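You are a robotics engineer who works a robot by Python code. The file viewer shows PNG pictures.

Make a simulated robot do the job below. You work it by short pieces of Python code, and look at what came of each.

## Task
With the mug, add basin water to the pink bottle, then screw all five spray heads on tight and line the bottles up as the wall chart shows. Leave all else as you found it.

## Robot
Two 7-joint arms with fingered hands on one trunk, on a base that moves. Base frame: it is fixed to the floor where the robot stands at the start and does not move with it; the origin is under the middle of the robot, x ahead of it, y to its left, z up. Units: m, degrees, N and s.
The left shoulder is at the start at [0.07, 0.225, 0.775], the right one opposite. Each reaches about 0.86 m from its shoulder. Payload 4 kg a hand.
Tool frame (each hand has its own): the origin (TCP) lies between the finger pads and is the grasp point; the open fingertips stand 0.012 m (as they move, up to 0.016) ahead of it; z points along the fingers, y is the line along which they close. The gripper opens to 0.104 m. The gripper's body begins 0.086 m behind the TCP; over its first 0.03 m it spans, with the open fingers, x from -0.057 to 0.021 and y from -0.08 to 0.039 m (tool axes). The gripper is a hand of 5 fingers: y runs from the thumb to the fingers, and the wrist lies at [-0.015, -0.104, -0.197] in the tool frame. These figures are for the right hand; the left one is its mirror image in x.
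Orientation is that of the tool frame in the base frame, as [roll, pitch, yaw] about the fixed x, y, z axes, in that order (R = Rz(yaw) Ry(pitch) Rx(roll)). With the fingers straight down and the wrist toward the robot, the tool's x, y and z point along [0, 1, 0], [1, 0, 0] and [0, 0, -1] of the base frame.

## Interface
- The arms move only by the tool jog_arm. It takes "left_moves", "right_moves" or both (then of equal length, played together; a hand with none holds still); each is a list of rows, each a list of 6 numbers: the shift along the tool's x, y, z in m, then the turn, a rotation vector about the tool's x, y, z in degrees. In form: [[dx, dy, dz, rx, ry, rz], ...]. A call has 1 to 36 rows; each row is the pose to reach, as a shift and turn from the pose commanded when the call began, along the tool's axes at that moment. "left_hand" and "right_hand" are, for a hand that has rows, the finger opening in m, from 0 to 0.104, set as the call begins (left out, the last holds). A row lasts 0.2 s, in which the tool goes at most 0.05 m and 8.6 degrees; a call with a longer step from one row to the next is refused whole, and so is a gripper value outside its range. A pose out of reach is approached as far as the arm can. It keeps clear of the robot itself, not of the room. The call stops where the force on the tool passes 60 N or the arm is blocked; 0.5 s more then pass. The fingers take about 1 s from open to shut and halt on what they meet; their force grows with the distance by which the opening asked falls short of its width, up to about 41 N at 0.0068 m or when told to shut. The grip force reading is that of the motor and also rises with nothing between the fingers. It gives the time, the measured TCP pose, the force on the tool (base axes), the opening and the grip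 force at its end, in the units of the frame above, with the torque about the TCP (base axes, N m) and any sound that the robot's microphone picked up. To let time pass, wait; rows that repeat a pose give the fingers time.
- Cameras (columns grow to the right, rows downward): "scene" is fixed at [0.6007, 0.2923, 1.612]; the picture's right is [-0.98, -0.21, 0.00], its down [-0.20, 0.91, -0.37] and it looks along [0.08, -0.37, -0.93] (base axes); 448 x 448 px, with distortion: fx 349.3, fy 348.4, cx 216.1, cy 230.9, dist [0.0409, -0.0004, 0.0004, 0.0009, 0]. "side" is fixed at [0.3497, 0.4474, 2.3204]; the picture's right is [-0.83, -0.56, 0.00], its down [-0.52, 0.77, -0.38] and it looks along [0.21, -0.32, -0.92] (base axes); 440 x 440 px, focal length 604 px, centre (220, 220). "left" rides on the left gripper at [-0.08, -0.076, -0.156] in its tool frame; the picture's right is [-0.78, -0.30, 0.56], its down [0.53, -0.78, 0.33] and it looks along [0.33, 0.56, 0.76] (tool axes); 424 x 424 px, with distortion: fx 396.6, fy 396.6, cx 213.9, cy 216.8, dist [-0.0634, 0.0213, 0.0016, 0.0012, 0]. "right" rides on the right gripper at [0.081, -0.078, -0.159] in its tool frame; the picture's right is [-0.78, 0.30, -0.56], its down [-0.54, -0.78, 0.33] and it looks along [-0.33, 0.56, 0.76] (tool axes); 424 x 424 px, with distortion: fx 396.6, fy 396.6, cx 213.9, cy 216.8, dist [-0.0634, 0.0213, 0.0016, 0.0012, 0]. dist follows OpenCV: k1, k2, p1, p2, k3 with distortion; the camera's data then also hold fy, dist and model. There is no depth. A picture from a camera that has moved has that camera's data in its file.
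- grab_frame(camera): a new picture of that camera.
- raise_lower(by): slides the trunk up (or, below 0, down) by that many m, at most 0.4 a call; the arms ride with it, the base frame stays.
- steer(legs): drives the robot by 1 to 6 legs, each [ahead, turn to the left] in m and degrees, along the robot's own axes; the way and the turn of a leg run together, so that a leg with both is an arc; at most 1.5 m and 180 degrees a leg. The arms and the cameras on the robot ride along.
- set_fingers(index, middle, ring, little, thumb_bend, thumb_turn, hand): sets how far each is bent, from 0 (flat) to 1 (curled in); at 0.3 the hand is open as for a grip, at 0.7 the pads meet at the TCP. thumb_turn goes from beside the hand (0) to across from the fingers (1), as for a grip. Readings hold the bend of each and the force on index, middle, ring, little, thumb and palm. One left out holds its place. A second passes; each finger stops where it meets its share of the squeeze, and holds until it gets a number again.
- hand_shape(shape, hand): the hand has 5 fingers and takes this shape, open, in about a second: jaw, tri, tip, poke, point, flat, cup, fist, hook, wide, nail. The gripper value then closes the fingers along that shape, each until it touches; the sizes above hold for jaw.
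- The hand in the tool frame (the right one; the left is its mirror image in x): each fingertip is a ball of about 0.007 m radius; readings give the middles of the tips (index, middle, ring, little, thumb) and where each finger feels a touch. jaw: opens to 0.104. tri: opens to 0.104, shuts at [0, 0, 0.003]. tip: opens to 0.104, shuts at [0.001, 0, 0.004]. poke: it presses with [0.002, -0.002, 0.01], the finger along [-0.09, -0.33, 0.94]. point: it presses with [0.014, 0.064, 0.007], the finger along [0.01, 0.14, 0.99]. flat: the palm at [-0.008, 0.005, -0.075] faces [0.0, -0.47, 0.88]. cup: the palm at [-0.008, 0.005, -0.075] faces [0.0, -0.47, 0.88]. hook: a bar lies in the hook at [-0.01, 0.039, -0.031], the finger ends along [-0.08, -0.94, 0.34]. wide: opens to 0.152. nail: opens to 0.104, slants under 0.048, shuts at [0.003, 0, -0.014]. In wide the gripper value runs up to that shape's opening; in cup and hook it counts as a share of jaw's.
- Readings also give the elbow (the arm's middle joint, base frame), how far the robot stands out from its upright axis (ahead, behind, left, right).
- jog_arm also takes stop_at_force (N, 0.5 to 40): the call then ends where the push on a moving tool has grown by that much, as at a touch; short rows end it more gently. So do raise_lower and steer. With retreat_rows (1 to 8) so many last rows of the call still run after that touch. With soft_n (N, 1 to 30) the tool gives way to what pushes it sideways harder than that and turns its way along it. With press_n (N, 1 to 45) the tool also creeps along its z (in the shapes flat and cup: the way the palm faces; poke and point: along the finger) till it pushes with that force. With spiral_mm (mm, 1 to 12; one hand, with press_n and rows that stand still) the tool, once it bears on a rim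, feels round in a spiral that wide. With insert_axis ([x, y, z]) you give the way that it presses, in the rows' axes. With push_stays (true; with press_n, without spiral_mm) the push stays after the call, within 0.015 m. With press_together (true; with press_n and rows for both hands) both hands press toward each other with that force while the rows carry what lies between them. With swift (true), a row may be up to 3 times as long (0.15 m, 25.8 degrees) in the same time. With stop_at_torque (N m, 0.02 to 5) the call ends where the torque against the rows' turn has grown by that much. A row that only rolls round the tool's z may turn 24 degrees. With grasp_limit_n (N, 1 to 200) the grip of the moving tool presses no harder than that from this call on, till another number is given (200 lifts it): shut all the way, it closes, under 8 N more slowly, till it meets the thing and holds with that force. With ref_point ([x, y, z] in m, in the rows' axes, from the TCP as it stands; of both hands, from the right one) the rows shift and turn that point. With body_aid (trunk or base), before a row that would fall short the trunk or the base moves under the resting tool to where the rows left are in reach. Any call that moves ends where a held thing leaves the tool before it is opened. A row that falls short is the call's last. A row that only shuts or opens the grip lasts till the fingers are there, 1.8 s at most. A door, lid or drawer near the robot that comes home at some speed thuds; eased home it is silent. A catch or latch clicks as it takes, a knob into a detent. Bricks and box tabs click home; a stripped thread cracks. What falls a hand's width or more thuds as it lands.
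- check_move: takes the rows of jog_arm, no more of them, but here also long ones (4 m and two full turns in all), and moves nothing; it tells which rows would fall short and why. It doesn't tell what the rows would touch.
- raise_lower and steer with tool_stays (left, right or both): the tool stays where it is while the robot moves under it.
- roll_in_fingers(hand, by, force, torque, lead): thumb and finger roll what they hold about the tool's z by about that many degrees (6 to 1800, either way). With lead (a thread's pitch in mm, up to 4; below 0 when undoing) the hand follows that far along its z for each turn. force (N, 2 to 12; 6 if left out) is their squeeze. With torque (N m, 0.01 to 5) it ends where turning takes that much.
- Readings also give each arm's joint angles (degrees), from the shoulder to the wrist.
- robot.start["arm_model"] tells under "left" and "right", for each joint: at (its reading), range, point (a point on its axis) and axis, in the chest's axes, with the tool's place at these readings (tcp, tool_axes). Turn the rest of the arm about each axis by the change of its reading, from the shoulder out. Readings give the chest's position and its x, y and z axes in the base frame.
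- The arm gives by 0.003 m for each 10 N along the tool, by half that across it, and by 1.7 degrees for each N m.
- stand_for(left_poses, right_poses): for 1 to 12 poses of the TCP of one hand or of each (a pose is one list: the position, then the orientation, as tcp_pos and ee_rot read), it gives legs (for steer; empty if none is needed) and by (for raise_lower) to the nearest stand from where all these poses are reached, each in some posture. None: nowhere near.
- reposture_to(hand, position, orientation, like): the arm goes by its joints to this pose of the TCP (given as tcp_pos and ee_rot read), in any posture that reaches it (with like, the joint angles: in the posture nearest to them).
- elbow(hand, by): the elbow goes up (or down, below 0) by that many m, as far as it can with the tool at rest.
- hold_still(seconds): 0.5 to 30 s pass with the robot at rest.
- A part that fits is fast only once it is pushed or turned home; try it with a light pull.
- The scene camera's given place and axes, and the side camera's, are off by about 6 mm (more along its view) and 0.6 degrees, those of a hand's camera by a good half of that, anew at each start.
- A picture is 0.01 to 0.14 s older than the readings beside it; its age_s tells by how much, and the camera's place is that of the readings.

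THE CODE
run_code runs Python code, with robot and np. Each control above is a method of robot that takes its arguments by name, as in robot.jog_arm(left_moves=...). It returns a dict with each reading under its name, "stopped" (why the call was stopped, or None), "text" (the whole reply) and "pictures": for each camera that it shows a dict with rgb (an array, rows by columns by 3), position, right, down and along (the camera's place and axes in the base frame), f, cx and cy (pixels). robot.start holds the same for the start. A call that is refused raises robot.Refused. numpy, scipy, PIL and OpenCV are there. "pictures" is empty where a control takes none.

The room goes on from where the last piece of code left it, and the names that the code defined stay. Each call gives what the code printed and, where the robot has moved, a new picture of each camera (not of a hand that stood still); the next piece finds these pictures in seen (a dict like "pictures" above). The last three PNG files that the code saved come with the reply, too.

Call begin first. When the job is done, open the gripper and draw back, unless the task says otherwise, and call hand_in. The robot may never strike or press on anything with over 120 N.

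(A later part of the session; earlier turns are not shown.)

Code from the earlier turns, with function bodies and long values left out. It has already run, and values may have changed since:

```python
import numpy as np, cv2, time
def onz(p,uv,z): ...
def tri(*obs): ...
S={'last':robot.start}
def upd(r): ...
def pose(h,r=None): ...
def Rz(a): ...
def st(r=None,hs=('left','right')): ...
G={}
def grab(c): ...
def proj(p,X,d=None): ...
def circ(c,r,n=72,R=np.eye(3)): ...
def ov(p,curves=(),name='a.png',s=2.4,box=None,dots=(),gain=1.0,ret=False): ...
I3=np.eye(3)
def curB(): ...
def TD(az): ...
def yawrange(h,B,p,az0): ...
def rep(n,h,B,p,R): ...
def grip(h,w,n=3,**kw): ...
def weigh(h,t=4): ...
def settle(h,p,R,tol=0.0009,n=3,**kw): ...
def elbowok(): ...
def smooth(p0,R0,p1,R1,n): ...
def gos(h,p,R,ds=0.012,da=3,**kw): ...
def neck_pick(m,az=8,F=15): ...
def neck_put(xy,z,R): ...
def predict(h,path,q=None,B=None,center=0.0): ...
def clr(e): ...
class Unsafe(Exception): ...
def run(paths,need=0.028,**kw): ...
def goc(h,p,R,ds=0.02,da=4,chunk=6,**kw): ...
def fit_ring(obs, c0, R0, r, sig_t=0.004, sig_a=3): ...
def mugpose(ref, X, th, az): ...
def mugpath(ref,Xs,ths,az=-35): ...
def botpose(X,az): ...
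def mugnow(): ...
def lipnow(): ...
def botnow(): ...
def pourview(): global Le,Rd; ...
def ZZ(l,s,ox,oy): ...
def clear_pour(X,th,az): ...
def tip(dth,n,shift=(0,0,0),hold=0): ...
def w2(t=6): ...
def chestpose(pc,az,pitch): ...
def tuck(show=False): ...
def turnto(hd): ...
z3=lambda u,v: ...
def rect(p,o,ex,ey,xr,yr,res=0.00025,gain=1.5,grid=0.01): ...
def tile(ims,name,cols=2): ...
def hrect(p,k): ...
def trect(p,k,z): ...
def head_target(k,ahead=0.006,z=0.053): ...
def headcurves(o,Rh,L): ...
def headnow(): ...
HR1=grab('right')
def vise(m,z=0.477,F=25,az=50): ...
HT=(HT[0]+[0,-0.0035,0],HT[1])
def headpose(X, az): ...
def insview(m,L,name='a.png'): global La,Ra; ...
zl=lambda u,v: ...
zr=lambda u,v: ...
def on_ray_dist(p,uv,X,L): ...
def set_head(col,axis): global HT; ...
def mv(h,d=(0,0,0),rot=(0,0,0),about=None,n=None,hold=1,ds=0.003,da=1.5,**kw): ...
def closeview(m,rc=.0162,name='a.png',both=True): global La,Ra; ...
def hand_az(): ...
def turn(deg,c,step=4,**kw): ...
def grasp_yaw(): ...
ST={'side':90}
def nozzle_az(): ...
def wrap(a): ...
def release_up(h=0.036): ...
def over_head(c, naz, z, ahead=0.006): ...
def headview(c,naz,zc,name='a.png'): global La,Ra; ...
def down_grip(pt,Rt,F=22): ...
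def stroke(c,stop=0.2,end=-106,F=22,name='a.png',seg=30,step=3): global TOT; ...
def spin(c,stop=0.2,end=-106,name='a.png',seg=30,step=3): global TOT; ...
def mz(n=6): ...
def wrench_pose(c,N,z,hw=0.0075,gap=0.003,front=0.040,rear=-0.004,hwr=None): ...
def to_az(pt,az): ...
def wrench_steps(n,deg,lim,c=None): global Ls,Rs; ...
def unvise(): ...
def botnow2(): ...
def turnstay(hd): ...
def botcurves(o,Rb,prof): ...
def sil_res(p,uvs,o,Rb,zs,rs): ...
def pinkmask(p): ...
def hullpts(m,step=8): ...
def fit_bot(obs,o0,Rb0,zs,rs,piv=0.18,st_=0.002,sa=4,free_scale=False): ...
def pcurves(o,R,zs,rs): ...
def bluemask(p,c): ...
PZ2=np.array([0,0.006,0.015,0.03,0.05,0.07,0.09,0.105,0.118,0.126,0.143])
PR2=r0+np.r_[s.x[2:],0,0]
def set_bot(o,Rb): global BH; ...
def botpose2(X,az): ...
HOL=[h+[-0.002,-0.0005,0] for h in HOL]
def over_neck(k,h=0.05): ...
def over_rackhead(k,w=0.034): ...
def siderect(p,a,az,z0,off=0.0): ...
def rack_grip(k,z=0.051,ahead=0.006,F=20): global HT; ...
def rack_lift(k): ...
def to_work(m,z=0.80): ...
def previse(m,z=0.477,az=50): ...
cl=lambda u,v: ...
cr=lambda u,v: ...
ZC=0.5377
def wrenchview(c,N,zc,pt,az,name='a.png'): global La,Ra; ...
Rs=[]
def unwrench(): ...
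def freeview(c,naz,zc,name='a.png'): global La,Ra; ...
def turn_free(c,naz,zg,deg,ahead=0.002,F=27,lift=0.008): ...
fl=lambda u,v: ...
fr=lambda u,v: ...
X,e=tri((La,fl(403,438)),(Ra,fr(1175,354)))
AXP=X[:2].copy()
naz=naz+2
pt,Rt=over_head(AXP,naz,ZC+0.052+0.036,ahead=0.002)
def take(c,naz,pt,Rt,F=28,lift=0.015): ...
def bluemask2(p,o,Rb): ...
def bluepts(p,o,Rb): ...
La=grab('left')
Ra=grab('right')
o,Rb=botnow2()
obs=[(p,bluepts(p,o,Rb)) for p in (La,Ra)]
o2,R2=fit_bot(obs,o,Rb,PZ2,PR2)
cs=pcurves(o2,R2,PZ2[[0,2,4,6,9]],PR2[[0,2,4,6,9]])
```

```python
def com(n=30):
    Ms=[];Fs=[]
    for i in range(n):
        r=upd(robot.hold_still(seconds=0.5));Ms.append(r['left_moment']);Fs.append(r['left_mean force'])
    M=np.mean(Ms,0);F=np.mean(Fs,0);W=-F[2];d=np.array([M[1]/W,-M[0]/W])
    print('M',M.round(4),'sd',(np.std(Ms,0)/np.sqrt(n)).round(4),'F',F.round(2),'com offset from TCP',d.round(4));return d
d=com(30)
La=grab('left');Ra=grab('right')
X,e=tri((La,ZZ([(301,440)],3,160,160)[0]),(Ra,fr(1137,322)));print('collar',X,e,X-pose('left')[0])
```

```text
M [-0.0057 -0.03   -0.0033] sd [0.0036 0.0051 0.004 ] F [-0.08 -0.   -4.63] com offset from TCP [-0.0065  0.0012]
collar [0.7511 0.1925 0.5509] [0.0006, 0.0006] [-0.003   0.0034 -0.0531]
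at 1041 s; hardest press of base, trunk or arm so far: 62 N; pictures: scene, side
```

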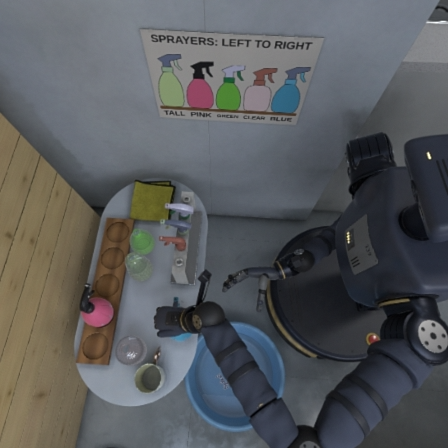

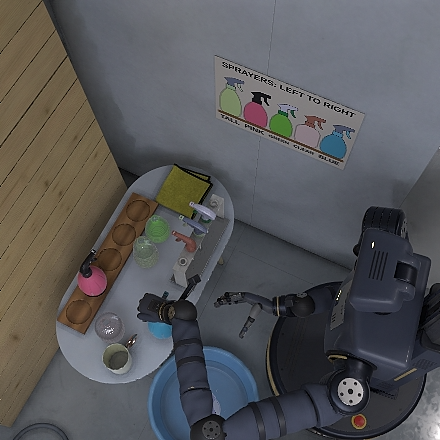

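```python
p=pose('left')[0];foot=p+[-0.0085,0.002,-0.179];ax=(X-foot)/np.linalg.norm(X-foot)
def frame(ax,naz):
    x=Rz(naz)@[1,0,0];x=x-ax*(x@ax);x/=np.linalg.norm(x);return np.array([x,np.cross(ax,x),ax]).T
set_bot(foot,frame(ax,-82))
gos('left',*botpose2([0.755,0.19,0.60],8),ds=0.015)
turnstay(-26);st()
gos('left',*botpose2([0.90,0.13,0.60],8),ds=0.015)
gos('left',*botpose2(np.r_[HOL[4][:2],0.60],8),ds=0.015);st(hs=['left'])
La=grab('left');o,Rb=botnow2();ov(La,pcurves(o,Rb,PZ2[[0,4,9]],PR2[[0,4,9]])+[circ(h,0.039) for h in HOL],'a.png',gain=1.7,s=2.4)
```

```text
base [0.2082, -0.1015, -25.9] clr 0.12 0.126
left p [0.7567 0.1874 0.7798] rot [177.6, -0.4, 97.7] F [-0.6, -0.8, -4.7] M [-0.01, -0.01, 0.03] w 0.0053 ff [15.7, 14.6, 0.1, 0.0, 30.7, 0.1] q [131.2, 102.2, -93.7, 125.7, 71.1, -101.4, 48.0] elb [0.4785, 0.3801, 0.7947]
right p [ 0.6019 -0.2096  0.5292] rot [175.0, -78.5, 35.4] F [0.2, -0.4, 0.2] M [0.02, -0.01, 0.0] w 0.1038 ff [0.0, 0.0, 0.0, 0.0, 0.1, 0.1] q [-23.1, 0.0, -39.1, 118.1, -55.6, -23.6, 123.2] elb [0.0733, -0.2729, 0.5185]
t 1052.1 base [0.2082, -0.1015, -25.9] chest [0.209, -0.0996, 0.8284]
left p [ 1.0599 -0.0868  0.7821] rot [177.3, -0.7, 98.1] F [-1.1, -0.9, -4.9] M [0.01, 0.01, 0.02] w 0.0058 ff [17.8, 9.9, 0.0, 0.0, 27.4, 0.1] q [107.7, 29.4, -100.6, 40.8, 72.6, -72.6, 46.8] elb [0.6894, 0.0746, 0.912]
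t 1062.4 base [0.2083, -0.1015, -25.9] chest [0.2094, -0.0987, 0.8277]
at 1063 s; hardest press of base, trunk or arm so far: 62 N; pictures: scene, right, left, side, a.png
```

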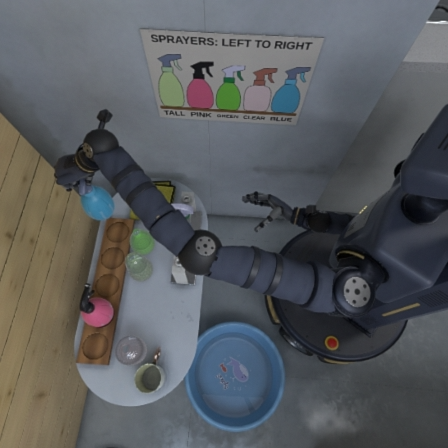

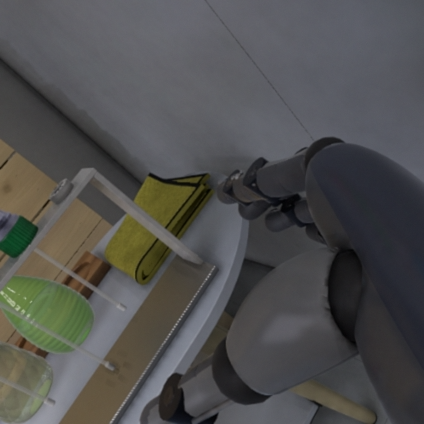

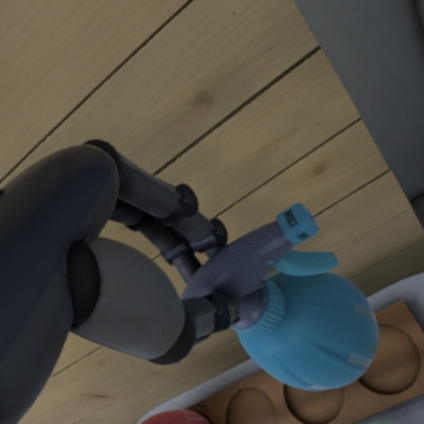

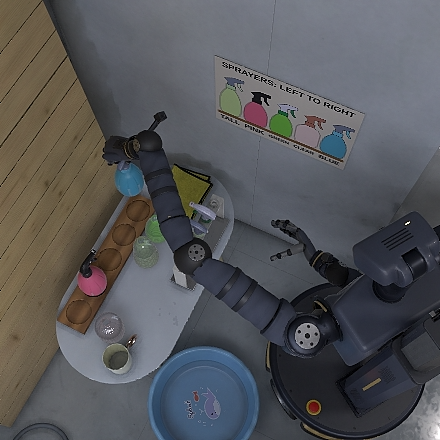

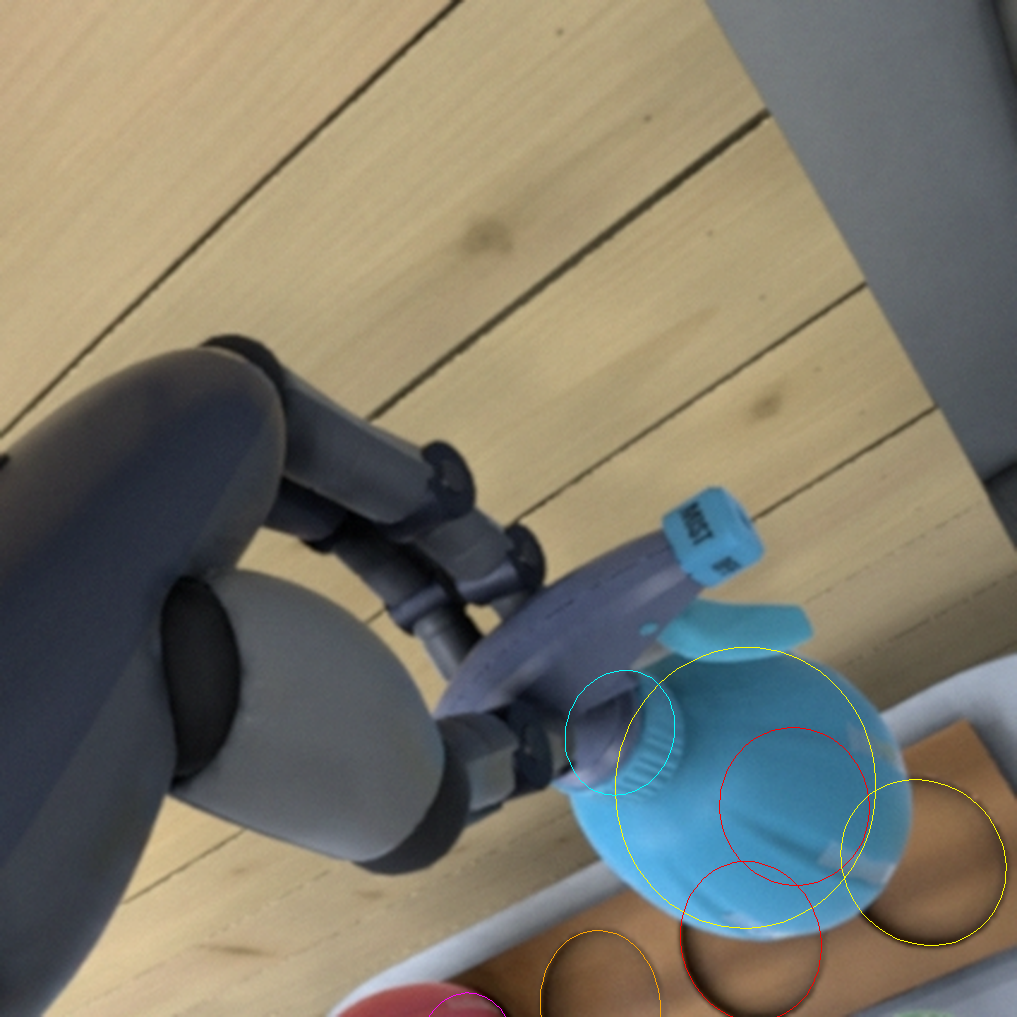

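```python
r=gos('left',*botpose2(np.r_[HOL[4][:2],0.445],8),ds=0.008,stop_at_force=3);st(hs=['left'])
robot.hold_still(seconds=2)
d=com(24);print('com',pose('left')[0][:2]+d,'hollow',HOL[4],'model',botnow2()[0])
La=grab('left');o,Rb=botnow2();Sa=grab('side');Sb=grab('scene');cs=pcurves(o,Rb,PZ2[[0,4,9]],PR2[[0,4,9]])+[circ(h,0.039) for h in HOL]
tile([ov(La,cs,gain=1.7,s=3,box=(160,160,424,424),ret=True),ov(Sa,cs,gain=1.4,s=8,box=(85,150,184,249),ret=True)],'a.png')
```

```text
left p [ 1.0552 -0.0888  0.6258] rot [177.3, -0.7, 98.1] F [-0.3, 0.0, -4.9] M [-0.06, 0.0, 0.02] w 0.0059 ff [17.0, 9.3, 0.0, 0.1, 25.9, 0.1] q [94.9, 34.5, -104.1, 51.6, 65.5, -60.9, 61.1] elb [0.6986, 0.104, 0.8462]
t 1070.3 base [0.2083, -0.1015, -25.9] chest [0.2099, -0.0992, 0.828]
M [-0.0113 -0.0113  0.0042] sd [0.004  0.0053 0.0043] F [-0.08  0.06 -4.61] com offset from TCP [-0.0024  0.0024]
com [ 1.0529 -0.0863] hollow [ 1.0567 -0.0829  0.4281] model [ 1.0553 -0.0842  0.4469]
at 1086 s; hardest press of base, trunk or arm so far: 62 N; pictures: scene, left, side, a.png
```

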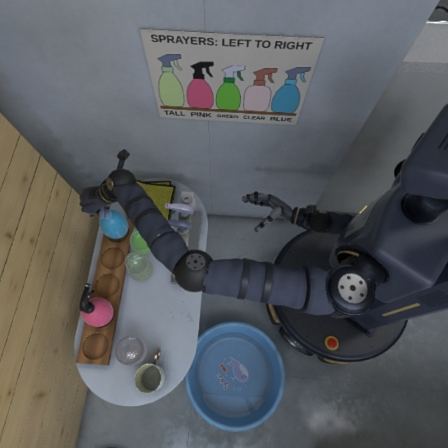

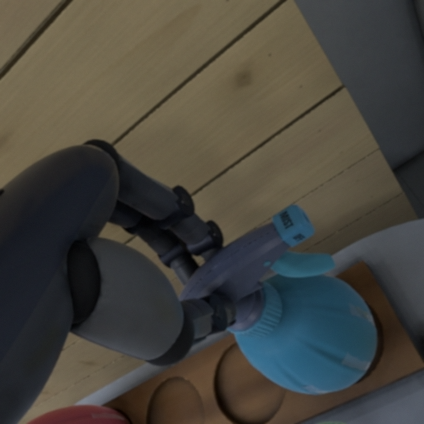

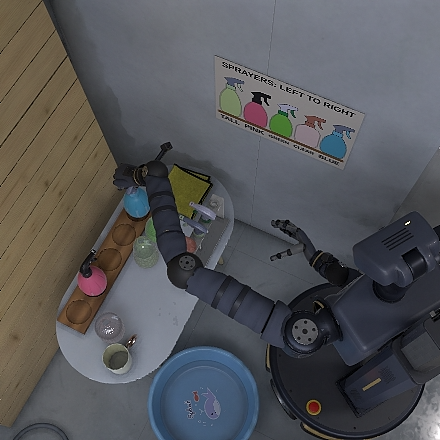

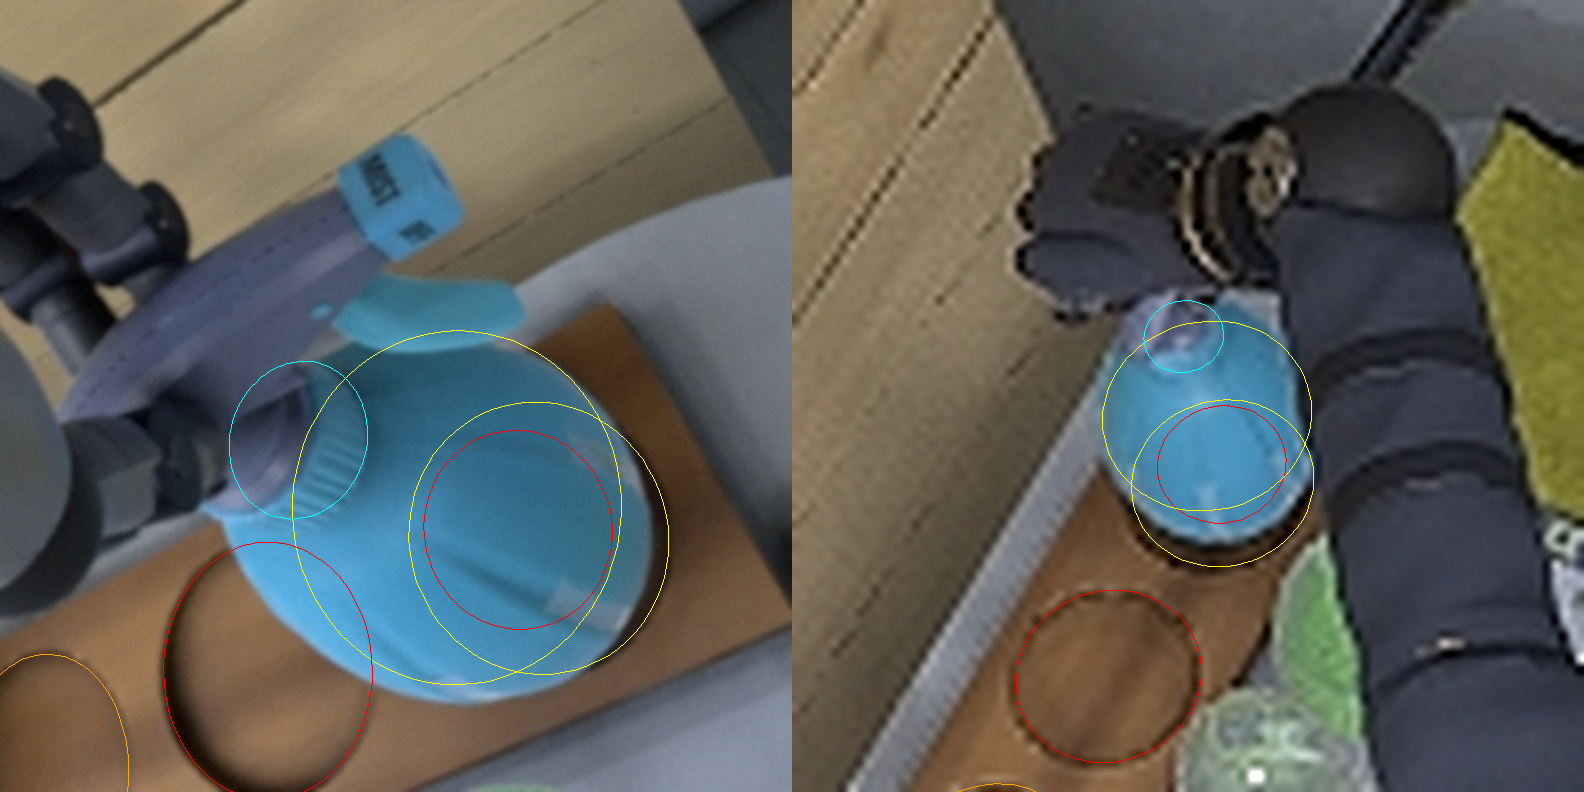

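```python
def put_down(dxy,maxd=0.035):
    r=mv('left',[dxy[0],dxy[1],0],ds=0.002,hold=1)
    r=mv('left',[0,0,-maxd],ds=0.0015,stop_at_force=3)
    f=weigh('left',0.6);print(pose('left')[0],'foot',botnow2()[0])
    for i in range(5):
        if f>-0.8: break
        r=mv('left',[0,0,-0.0008],n=2,hold=2);f=weigh('left',0.6);print(pose('left')[0])
put_down([0.004,0.002])
La=grab('left');ov(La,[circ(h,0.039) for h in HOL],'a.png',gain=1.7,s=3,box=(160,160,424,424))
```

```text
STOPPED: stopped in row 20 (left hand): the force on the tool changed by as much as was asked; the commanded pose now lies on the row's line, as far along as the tool got
left mean F [-0.12, -0.3, -3.3] M [0.0, 0.0, 0.03] ff [16.7, 11.8, 0.0, 0.0, 28.3, 0.0]
[ 1.06   -0.0842  0.5996] foot [ 1.0603 -0.0797  0.4204]
left mean F [-0.09, -0.24, -1.74] M [0.01, -0.01, -0.03] ff [16.7, 11.6, 0.1, 0.0, 28.1, 0.0]
[ 1.0603 -0.0843  0.5994]
left mean F [-0.33, -0.25, -0.2] M [0.0, 0.01, -0.01] ff [16.8, 11.7, 0.1, 0.0, 28.3, 0.1]
[ 1.0604 -0.0845  0.5992]
at 1095 s; hardest press of base, trunk or arm so far: 62 N; pictures: scene, left, side, a.png
```

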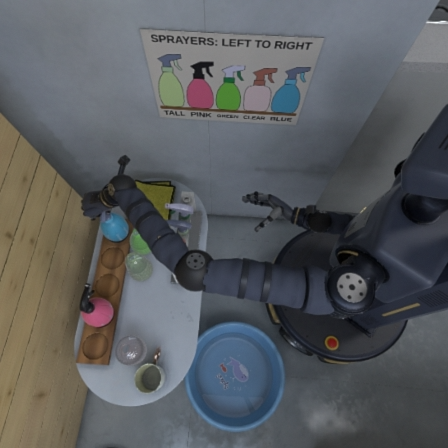

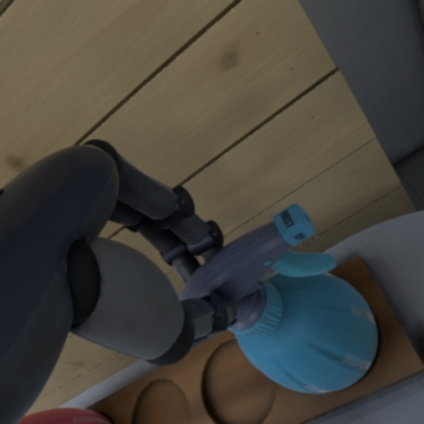

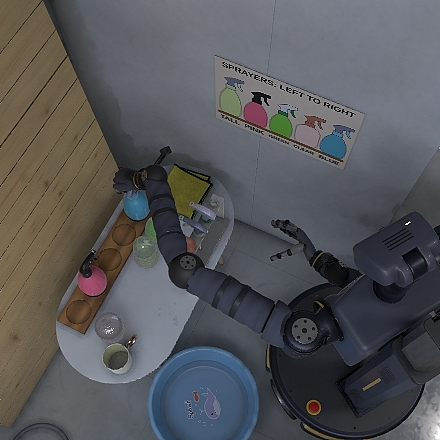

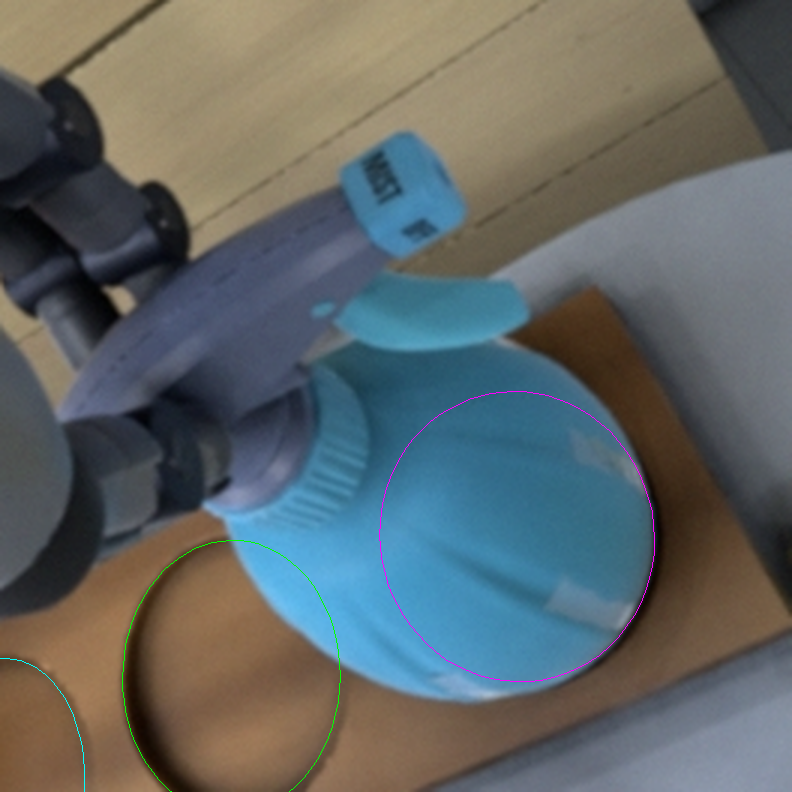

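```python
def let_go(h=0.04):
    w=S['last']['left_gripper_width'];grip('left',w+0.015,n=3);grip('left',max(0.038,w+0.025),n=2)
    r=mv('left',[0,0,h],ds=0.006,stop_at_force=3)
    if r['stopped']: raise RuntimeError('touch')
let_go();La=grab('left')
gos('left',[1.03,-0.06,0.70],TD(8),ds=0.02)
gos('left',[0.96,0.02,0.71],TD(-5),ds=0.02);Lb=grab('left')
cs=pcurves(np.r_[HOL[4][:2],0.422],I3,PZ2[[0,4,9]],PR2[[0,4,9]])+[circ(h,0.039) for h in HOL]
tile([ov(La,cs,gain=1.7,s=3,box=(160,160,424,424),ret=True),ov(Lb,cs,gain=1.7,s=3,box=(160,60,424,324),ret=True)],'b.png')
gos('left',[0.88,0.22,0.70],TD(8),ds=0.02);turnstay(-12)
Lb,La=over_neck('clear')
```

```text
left w 0.0232 f 0.1 [0.0, 0.0, 0.0, 0.1, 0.2, 0.1] F [-1.1, 0.7, 0.7] M [0.02, -0.01, 0.02] tips [[-0.0077, 0.0174, 0.0041], [0.0086, 0.0176, 0.0042], [0.0246, -0.007, -0.0566], [0.0367, -0.0082, -0.0616], [0.0001, -0.0186, 0.003]]
left w 0.0382 f 0.1 [0.0, 0.0, 0.1, 0.1, 0.0, 0.1] F [-0.4, 0.0, -0.6] M [0.0, 0.02, 0.03] tips [[-0.0081, 0.0257, 0.0049], [0.0095, 0.0258, 0.0038], [0.0246, -0.007, -0.0566], [0.0367, -0.0082, -0.0616], [0.0007, -0.0265, 0.0028]]
base [0.2087, -0.1043, -12.1] clr 0.167 0.201
left w 0.0487 f 0.1 [0.0, 0.0, 0.0, 0.0, 0.0, 0.0] F [0.1, 0.2, -0.1] M [-0.01, 0.0, 0.01] tips [[-0.0078, 0.0327, 0.0031], [0.0091, 0.0313, 0.0044], [0.0246, -0.007, -0.0566], [0.0367, -0.0082, -0.0616], [-0.0001, -0.0323, 0.0027]]
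(np.int64(247), np.int64(259), np.int64(347), np.int64(359))
(np.int64(205), np.int64(247), np.int64(305), np.int64(347))
left p [0.875  0.2939 0.5882] rot [179.9, 0.2, 98.0] F [-0.2, -0.2, 0.1] M [-0.01, 0.03, 0.03] w 0.0487 ff [0.0, 0.0, 0.0, 0.0, 0.1, 0.0] q [94.2, 77.5, -102.4, 88.7, 67.8, -51.2, 40.9] elb [0.4815, 0.3971, 0.829]
t 1116.6 base [0.2087, -0.1043, -12.1] chest [0.2081, -0.0986, 0.828]
at 1117 s; hardest press of base, trunk or arm so far: 62 N; pictures: scene, right, left, side, b.png, a.png
```

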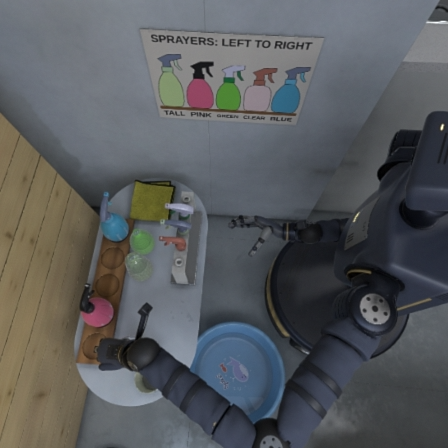

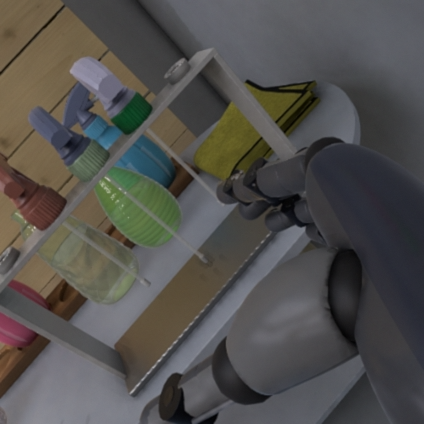

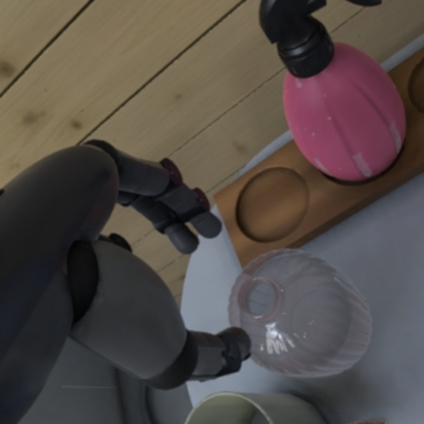

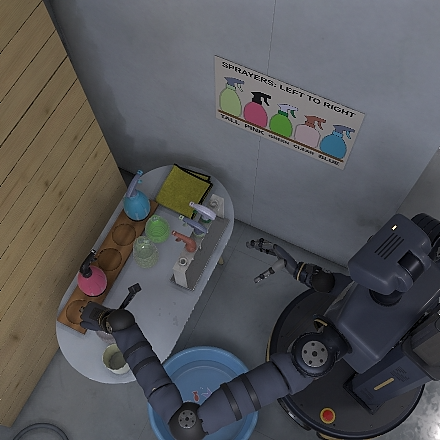

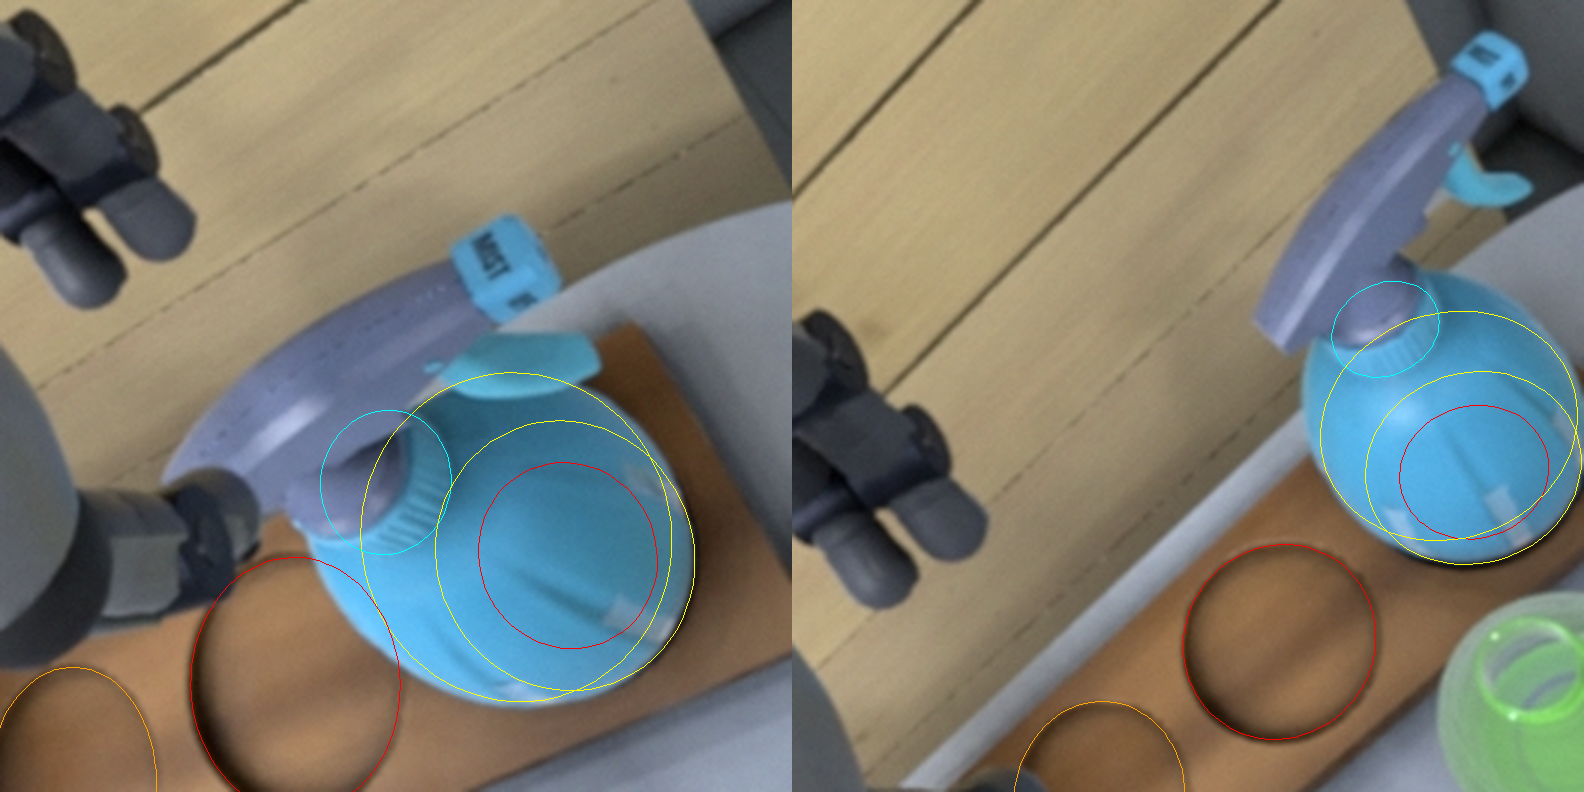

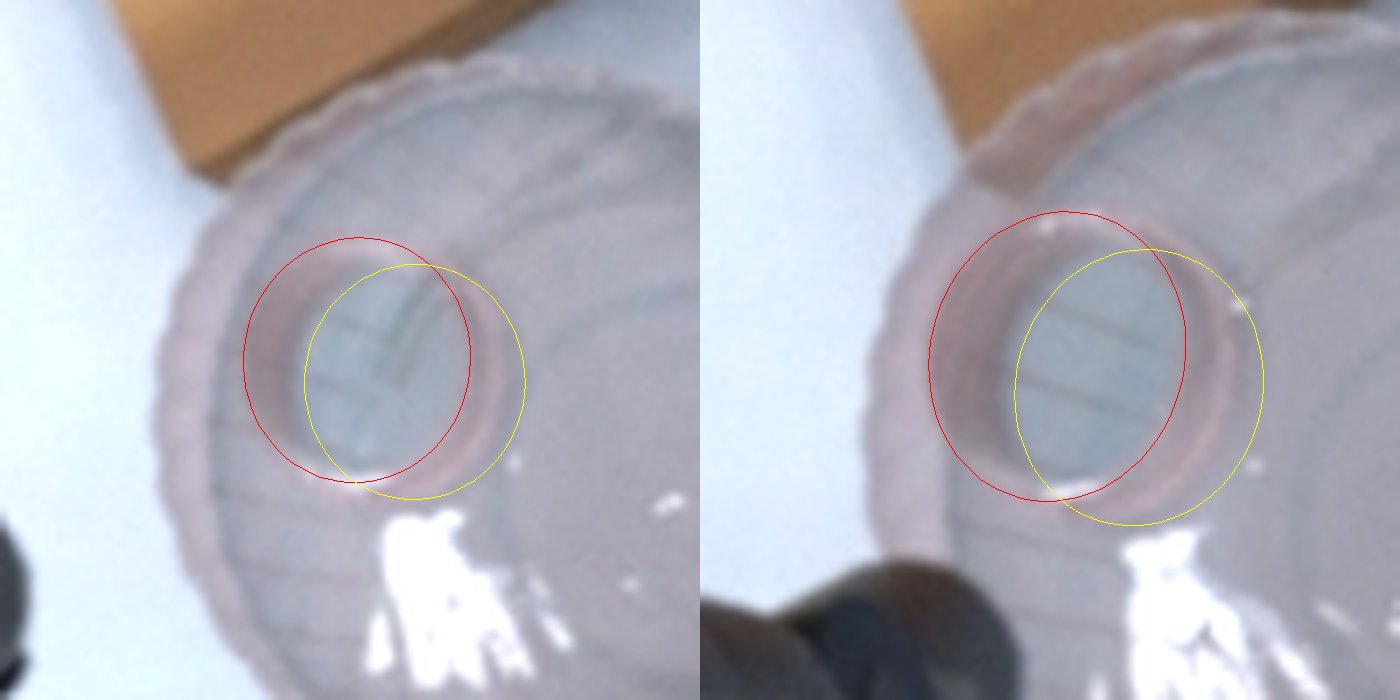

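```python
m=G['clear'];ims=[]
for p in (Rs[0],Rs[-1],HR1):
    u,v=proj(p,m)[0].astype(int);b=(u-40,v-30,u+40,v+50);print(b);ims.append(ov(p,[circ(m,.0125),circ(m-[0,0,.016],.0125)],s=7,box=b,gain=1.5,ret=True))
tile(ims,'a.png',3)
```

```text
(np.int64(-37), np.int64(201), np.int64(43), np.int64(281))
(np.int64(-40), np.int64(207), np.int64(40), np.int64(287))
(np.int64(-108), np.int64(306), np.int64(-28), np.int64(386))
at 1117 s; hardest press of base, trunk or arm so far: 62 N; pictures: a.png
```

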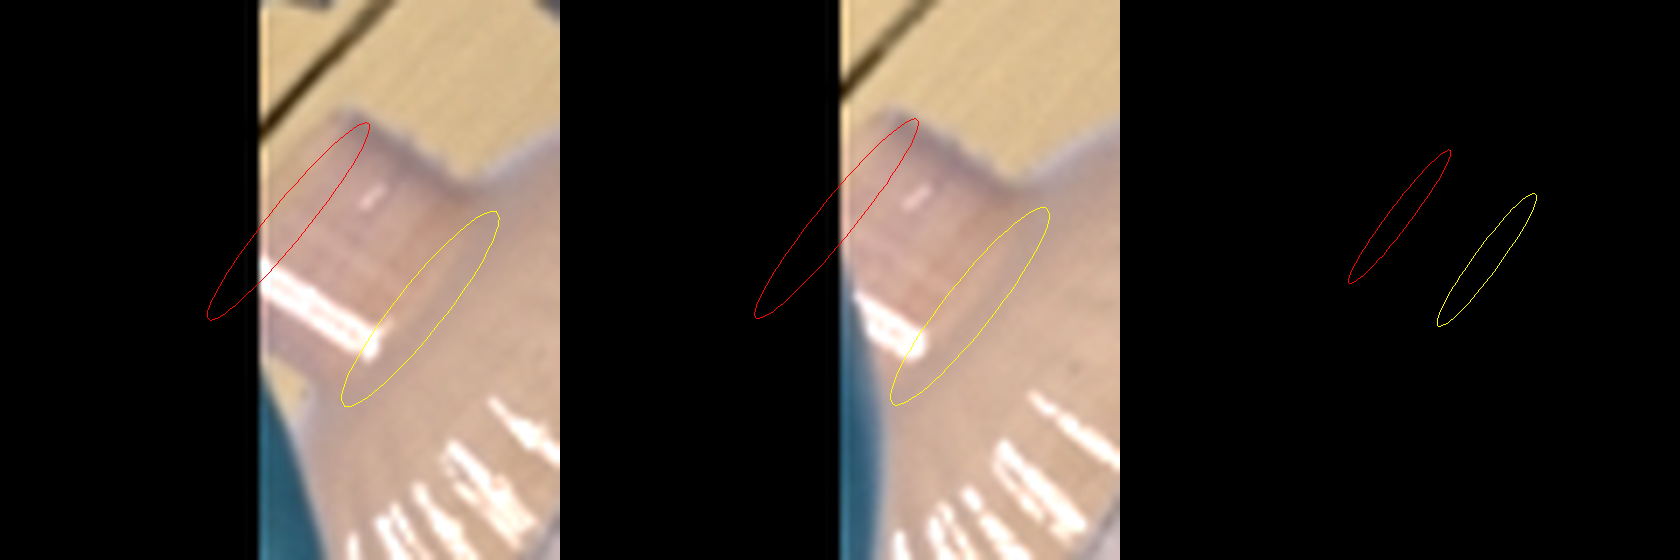

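```python
m=onz(La,ZZ([(356,355)],7,205,247)[0],0.5445);print(m);G['clear']=m
p,R=neck_pick(m,F=20)
r=mv('left',[0,0,0.012],ds=0.002,hold=1);weigh('left',1.5);st(hs=['left'])
```

```text
[0.8733 0.2924 0.5445]
settled left [-0.0009  0.0001  0.0012] [ 0.3  0.1 -0.1]
left w 0.0204 f 14.1 [7.4, 4.4, 0.1, 0.0, 11.8, 0.0] F [0.1, -0.8, 0.3] M [0.02, -0.03, 0.0] tips [[-0.0092, 0.0171, 0.0035], [0.0091, 0.0165, 0.0023], [0.0244, -0.0067, -0.063], [0.0356, -0.0079, -0.0682], [0.0002, -0.0162, 0.0035]]
left mean F [-0.05, 0.14, -4.43] M [0.04, -0.03, -0.01] ff [11.1, 7.4, 0.1, 0.0, 15.9, 0.0]
left p [0.8737 0.2913 0.5536] rot [-179.9, -0.3, 97.9] F [0.3, 0.4, -4.1] M [0.04, -0.03, -0.01] w 0.0172 ff [11.1, 7.4, 0.1, 0.0, 15.9, 0.0] q [90.7, 76.6, -104.4, 88.3, 64.7, -46.9, 44.4] elb [0.4847, 0.3956, 0.8257]
t 1126.2 base [0.2087, -0.1043, -12.1] chest [0.2084, -0.0984, 0.828]
at 1126 s; hardest press of base, trunk or arm so far: 62 N; pictures: scene, left, side
```

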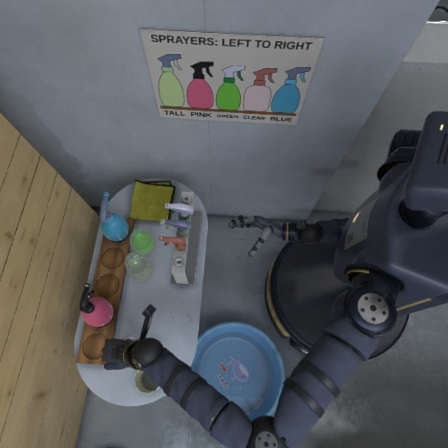

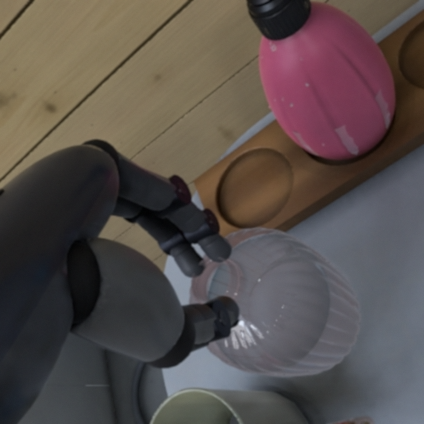

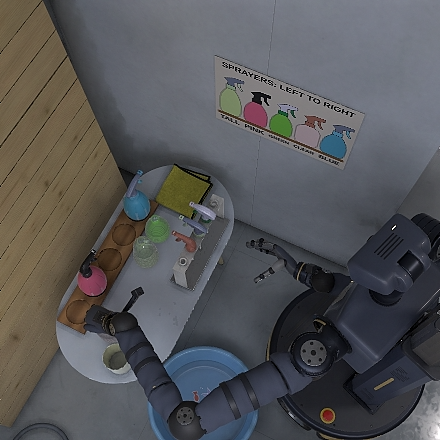

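```python
R=TD(8);z=pose('left')[0][2]
gos('left',[0.862,0.212,z],R,ds=0.008)
gos('left',[0.757,0.183,z],R,ds=0.008)
neck_put([0.757,0.183],G['clear'][2]-0.003,R)
def mouthview(m):
    global La
    La=grab('left');u,v=proj(La,m)[0].astype(int);b=(u-50,v-50,u+50,v+50);print(b);ov(La,[circ(m,.0125),circ(m-[0,0,.016],.0125)],'a.png',s=7,box=b,gain=1.5);return b
m=np.array([0.754,0.183,0.5445]);b=mouthview(m)
```

```text
STOPPED: stopped in row 10 (left hand): the force on the tool changed by as much as was asked; the commanded pose now lies on the row's line, as far along as the tool got
left p [0.7576 0.1822 0.545 ] rot [179.7, 0.0, 97.9] F [0.2, 0.4, -4.1] M [0.02, 0.02, -0.01] w 0.0179 ff [12.5, 7.8, 0.1, 0.0, 17.3, 0.0] q [87.2, 82.3, -104.6, 121.8, 43.1, -60.9, 75.1] elb [0.4547, 0.4061, 0.823]
t 1136.8 base [0.2087, -0.1043, -12.1] chest [0.2093, -0.0999, 0.8315]
left w 0.0503 f 0.0 [0.0, 0.0, 0.0, 0.1, 0.1, 0.0] F [-0.1, 0.3, 0.6] M [-0.01, 0.01, -0.01] tips [[-0.0077, 0.0327, 0.0035], [0.008, 0.0316, 0.0037], [0.0252, -0.0059, -0.0554], [0.0359, -0.0084, -0.062], [-0.0002, -0.033, 0.0036]]
(np.int64(208), np.int64(252), np.int64(308), np.int64(352))
at 1140 s; hardest press of base, trunk or arm so far: 62 N; pictures: scene, left, side, a.png
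```

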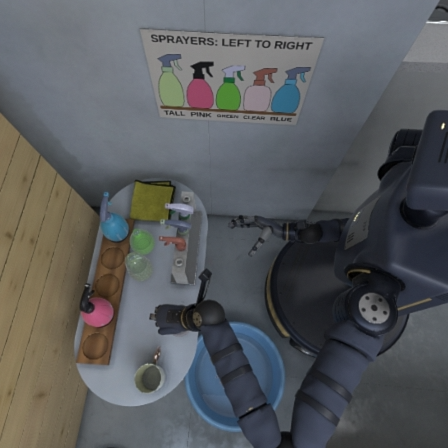

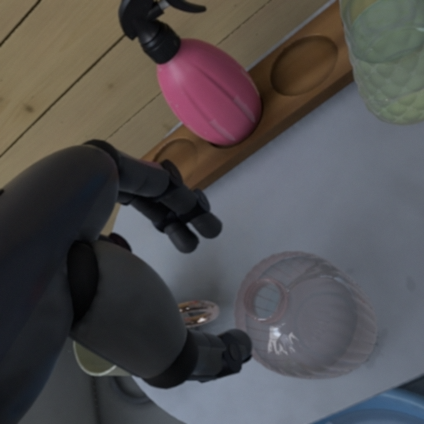

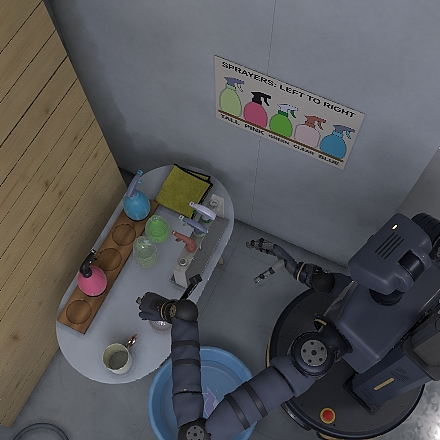

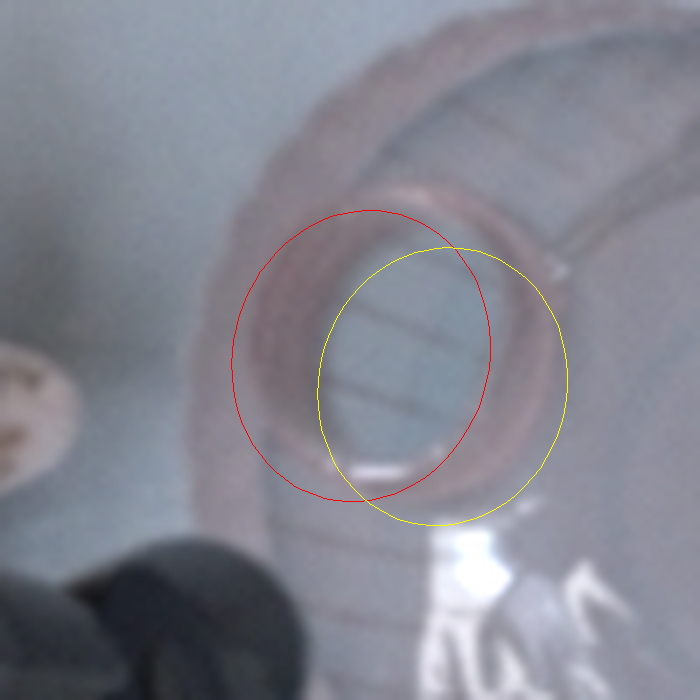

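```python
MB=onz(La,ZZ([(377,331)],7,b[0],b[1])[0],0.5445);print(MB)
Lb,La=over_rackhead('clear',w=0.032)
```

```text
[0.7553 0.1807 0.5445]
left w 0.0328 f 0.2 [0.1, 0.0, 0.0, 0.1, 0.1, 0.1] F [0.4, -0.9, 0.5] M [-0.02, -0.03, 0.01] tips [[-0.0082, 0.022, 0.0036], [0.0072, 0.023, 0.0031], [0.024, -0.0073, -0.0557], [0.0358, -0.0083, -0.0607], [-0.0008, -0.0224, 0.0028]]
settled left [-0.001   0.0009  0.0003] [-0.3 -0.1  0.1]
settled left [-0.0001 -0.0006 -0.0005] [-0.2 -0.1 -0.3]
left p [ 0.7998 -0.0348  0.6565] rot [179.8, -0.1, 8.6] F [0.3, 0.9, 0.0] M [-0.02, 0.02, 0.01] w 0.0322 ff [0.0, 0.0, 0.0, 0.0, 0.0, 0.0] q [90.0, 52.0, -86.2, 91.4, 110.1, -61.9, -34.4] elb [0.5922, 0.3013, 0.8325]
t 1151.1 base [0.2087, -0.1043, -12.1] chest [0.2085, -0.1001, 0.8309]
at 1151 s; hardest press of base, trunk or arm so far: 62 N; pictures: scene, left, side, a.png
```

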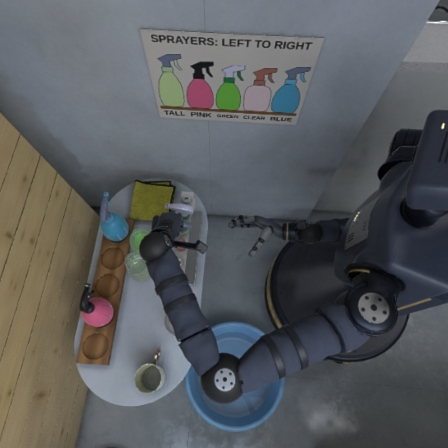

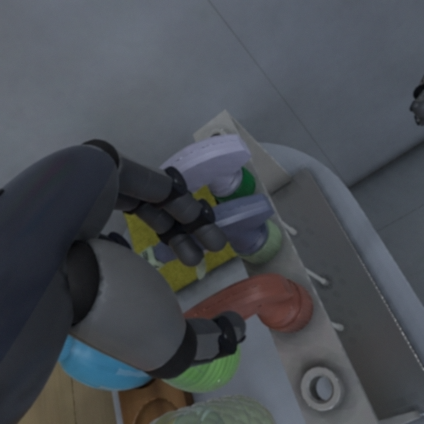

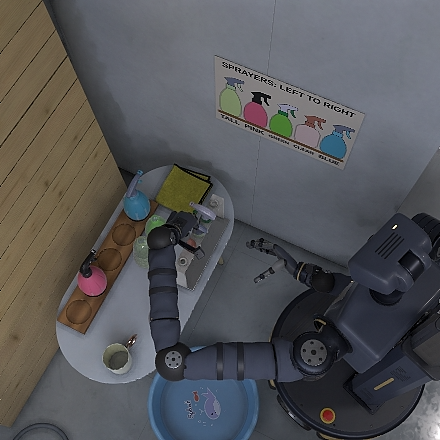

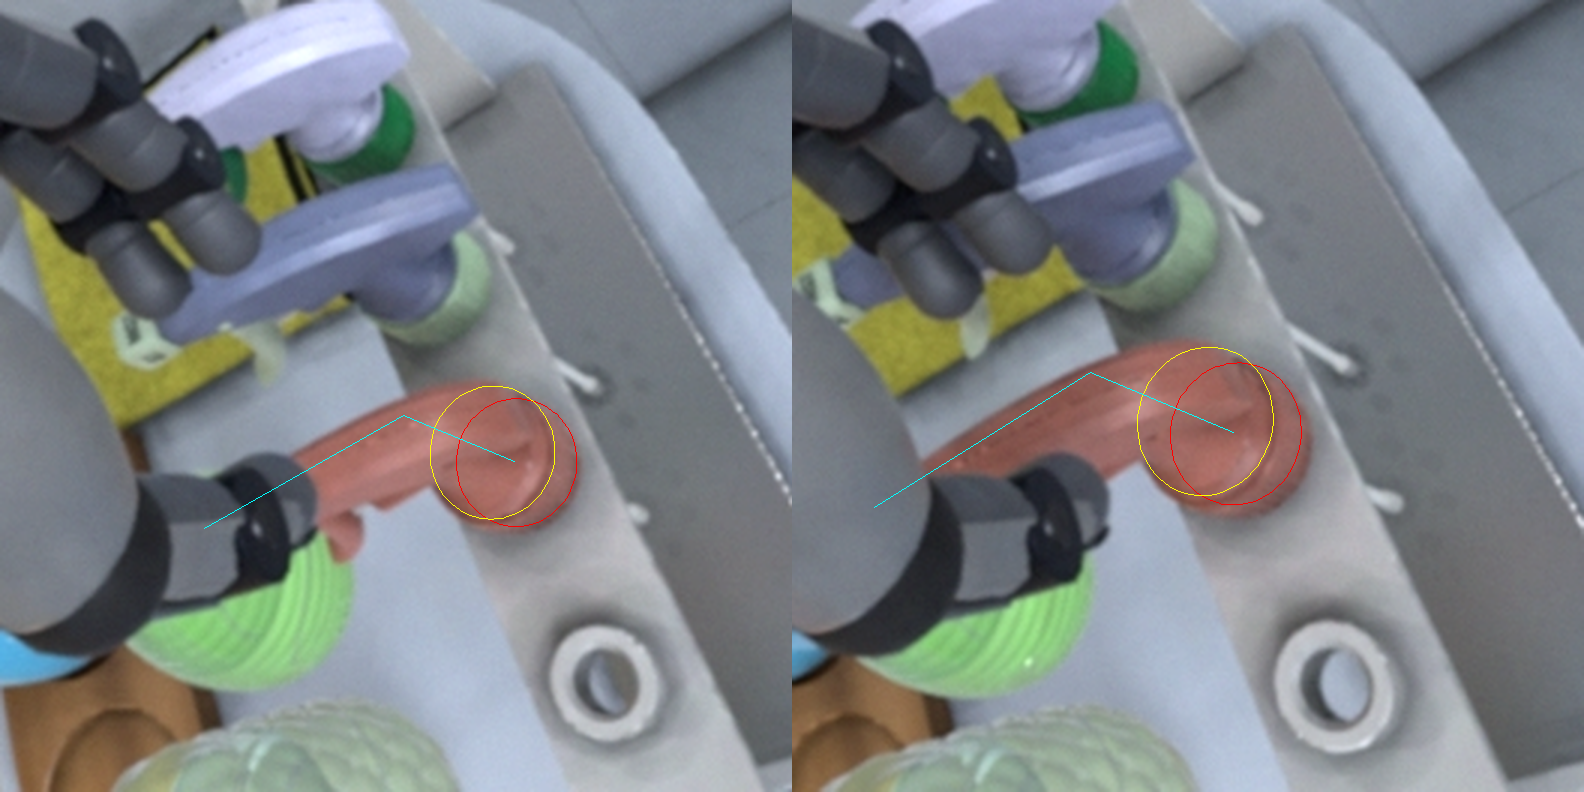

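```python
rack_grip('clear',z=0.053,ahead=0.007,F=22)
HT=(HT[0]+[0,0,0.0047],HT[1])
rack_lift('clear')
r=mv('left',[0,0,0.02],ds=0.006,stop_at_force=2.5)
La=grab('left');ov(La,headcurves(*headnow(),0.113),'a.png',gain=1.8,s=3.5,box=(140,160,404,424))
```

```text
settled left [-0.0003 -0.0006 -0.0008] [-0.3  0.2 -0.3]
left w 0.0084 f 21.9 [9.4, 10.0, 0.1, 0.0, 19.2, 0.1] F [0.4, 0.4, 0.0] M [0.0, 0.04, -0.01] tips [[-0.0069, 0.0115, 0.0036], [0.0095, 0.01, 0.004], [0.0247, -0.0072, -0.0623], [0.0358, -0.0072, -0.0674], [-0.0001, -0.0121, 0.0027]]
ymid -0.0006750000000000003 naz 13.826974613961148 [-0.0068 -0.0003  0.0505]
left mean F [-0.18, 0.0, 0.02] M [0.0, -0.01, 0.03] ff [9.7, 11.1, 0.0, 0.0, 20.5, 0.1]
left p [ 0.8025 -0.0348  0.7667] rot [179.7, 0.0, 8.5] F [-0.4, -0.5, -0.2] M [0.0, -0.01, 0.03] w 0.0077 ff [9.7, 11.1, 0.0, 0.0, 20.5, 0.1] q [100.4, 49.0, -82.0, 86.0, 114.9, -74.0, -31.0] elb [0.5976, 0.2891, 0.8743]
t 1165.0 base [0.2087, -0.1043, -12.1] chest [0.2092, -0.0996, 0.8308]
[[-0.0081, 0.0097, 0.0032], [0.0077, 0.0107, 0.0049], [0.0247, -0.0042, -0.066], [0.0375, -0.0049, -0.0707], [0.0012, -0.011, 0.0028]]
at 1166 s; hardest press of base, trunk or arm so far: 62 N; pictures: scene, left, side, a.png
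```

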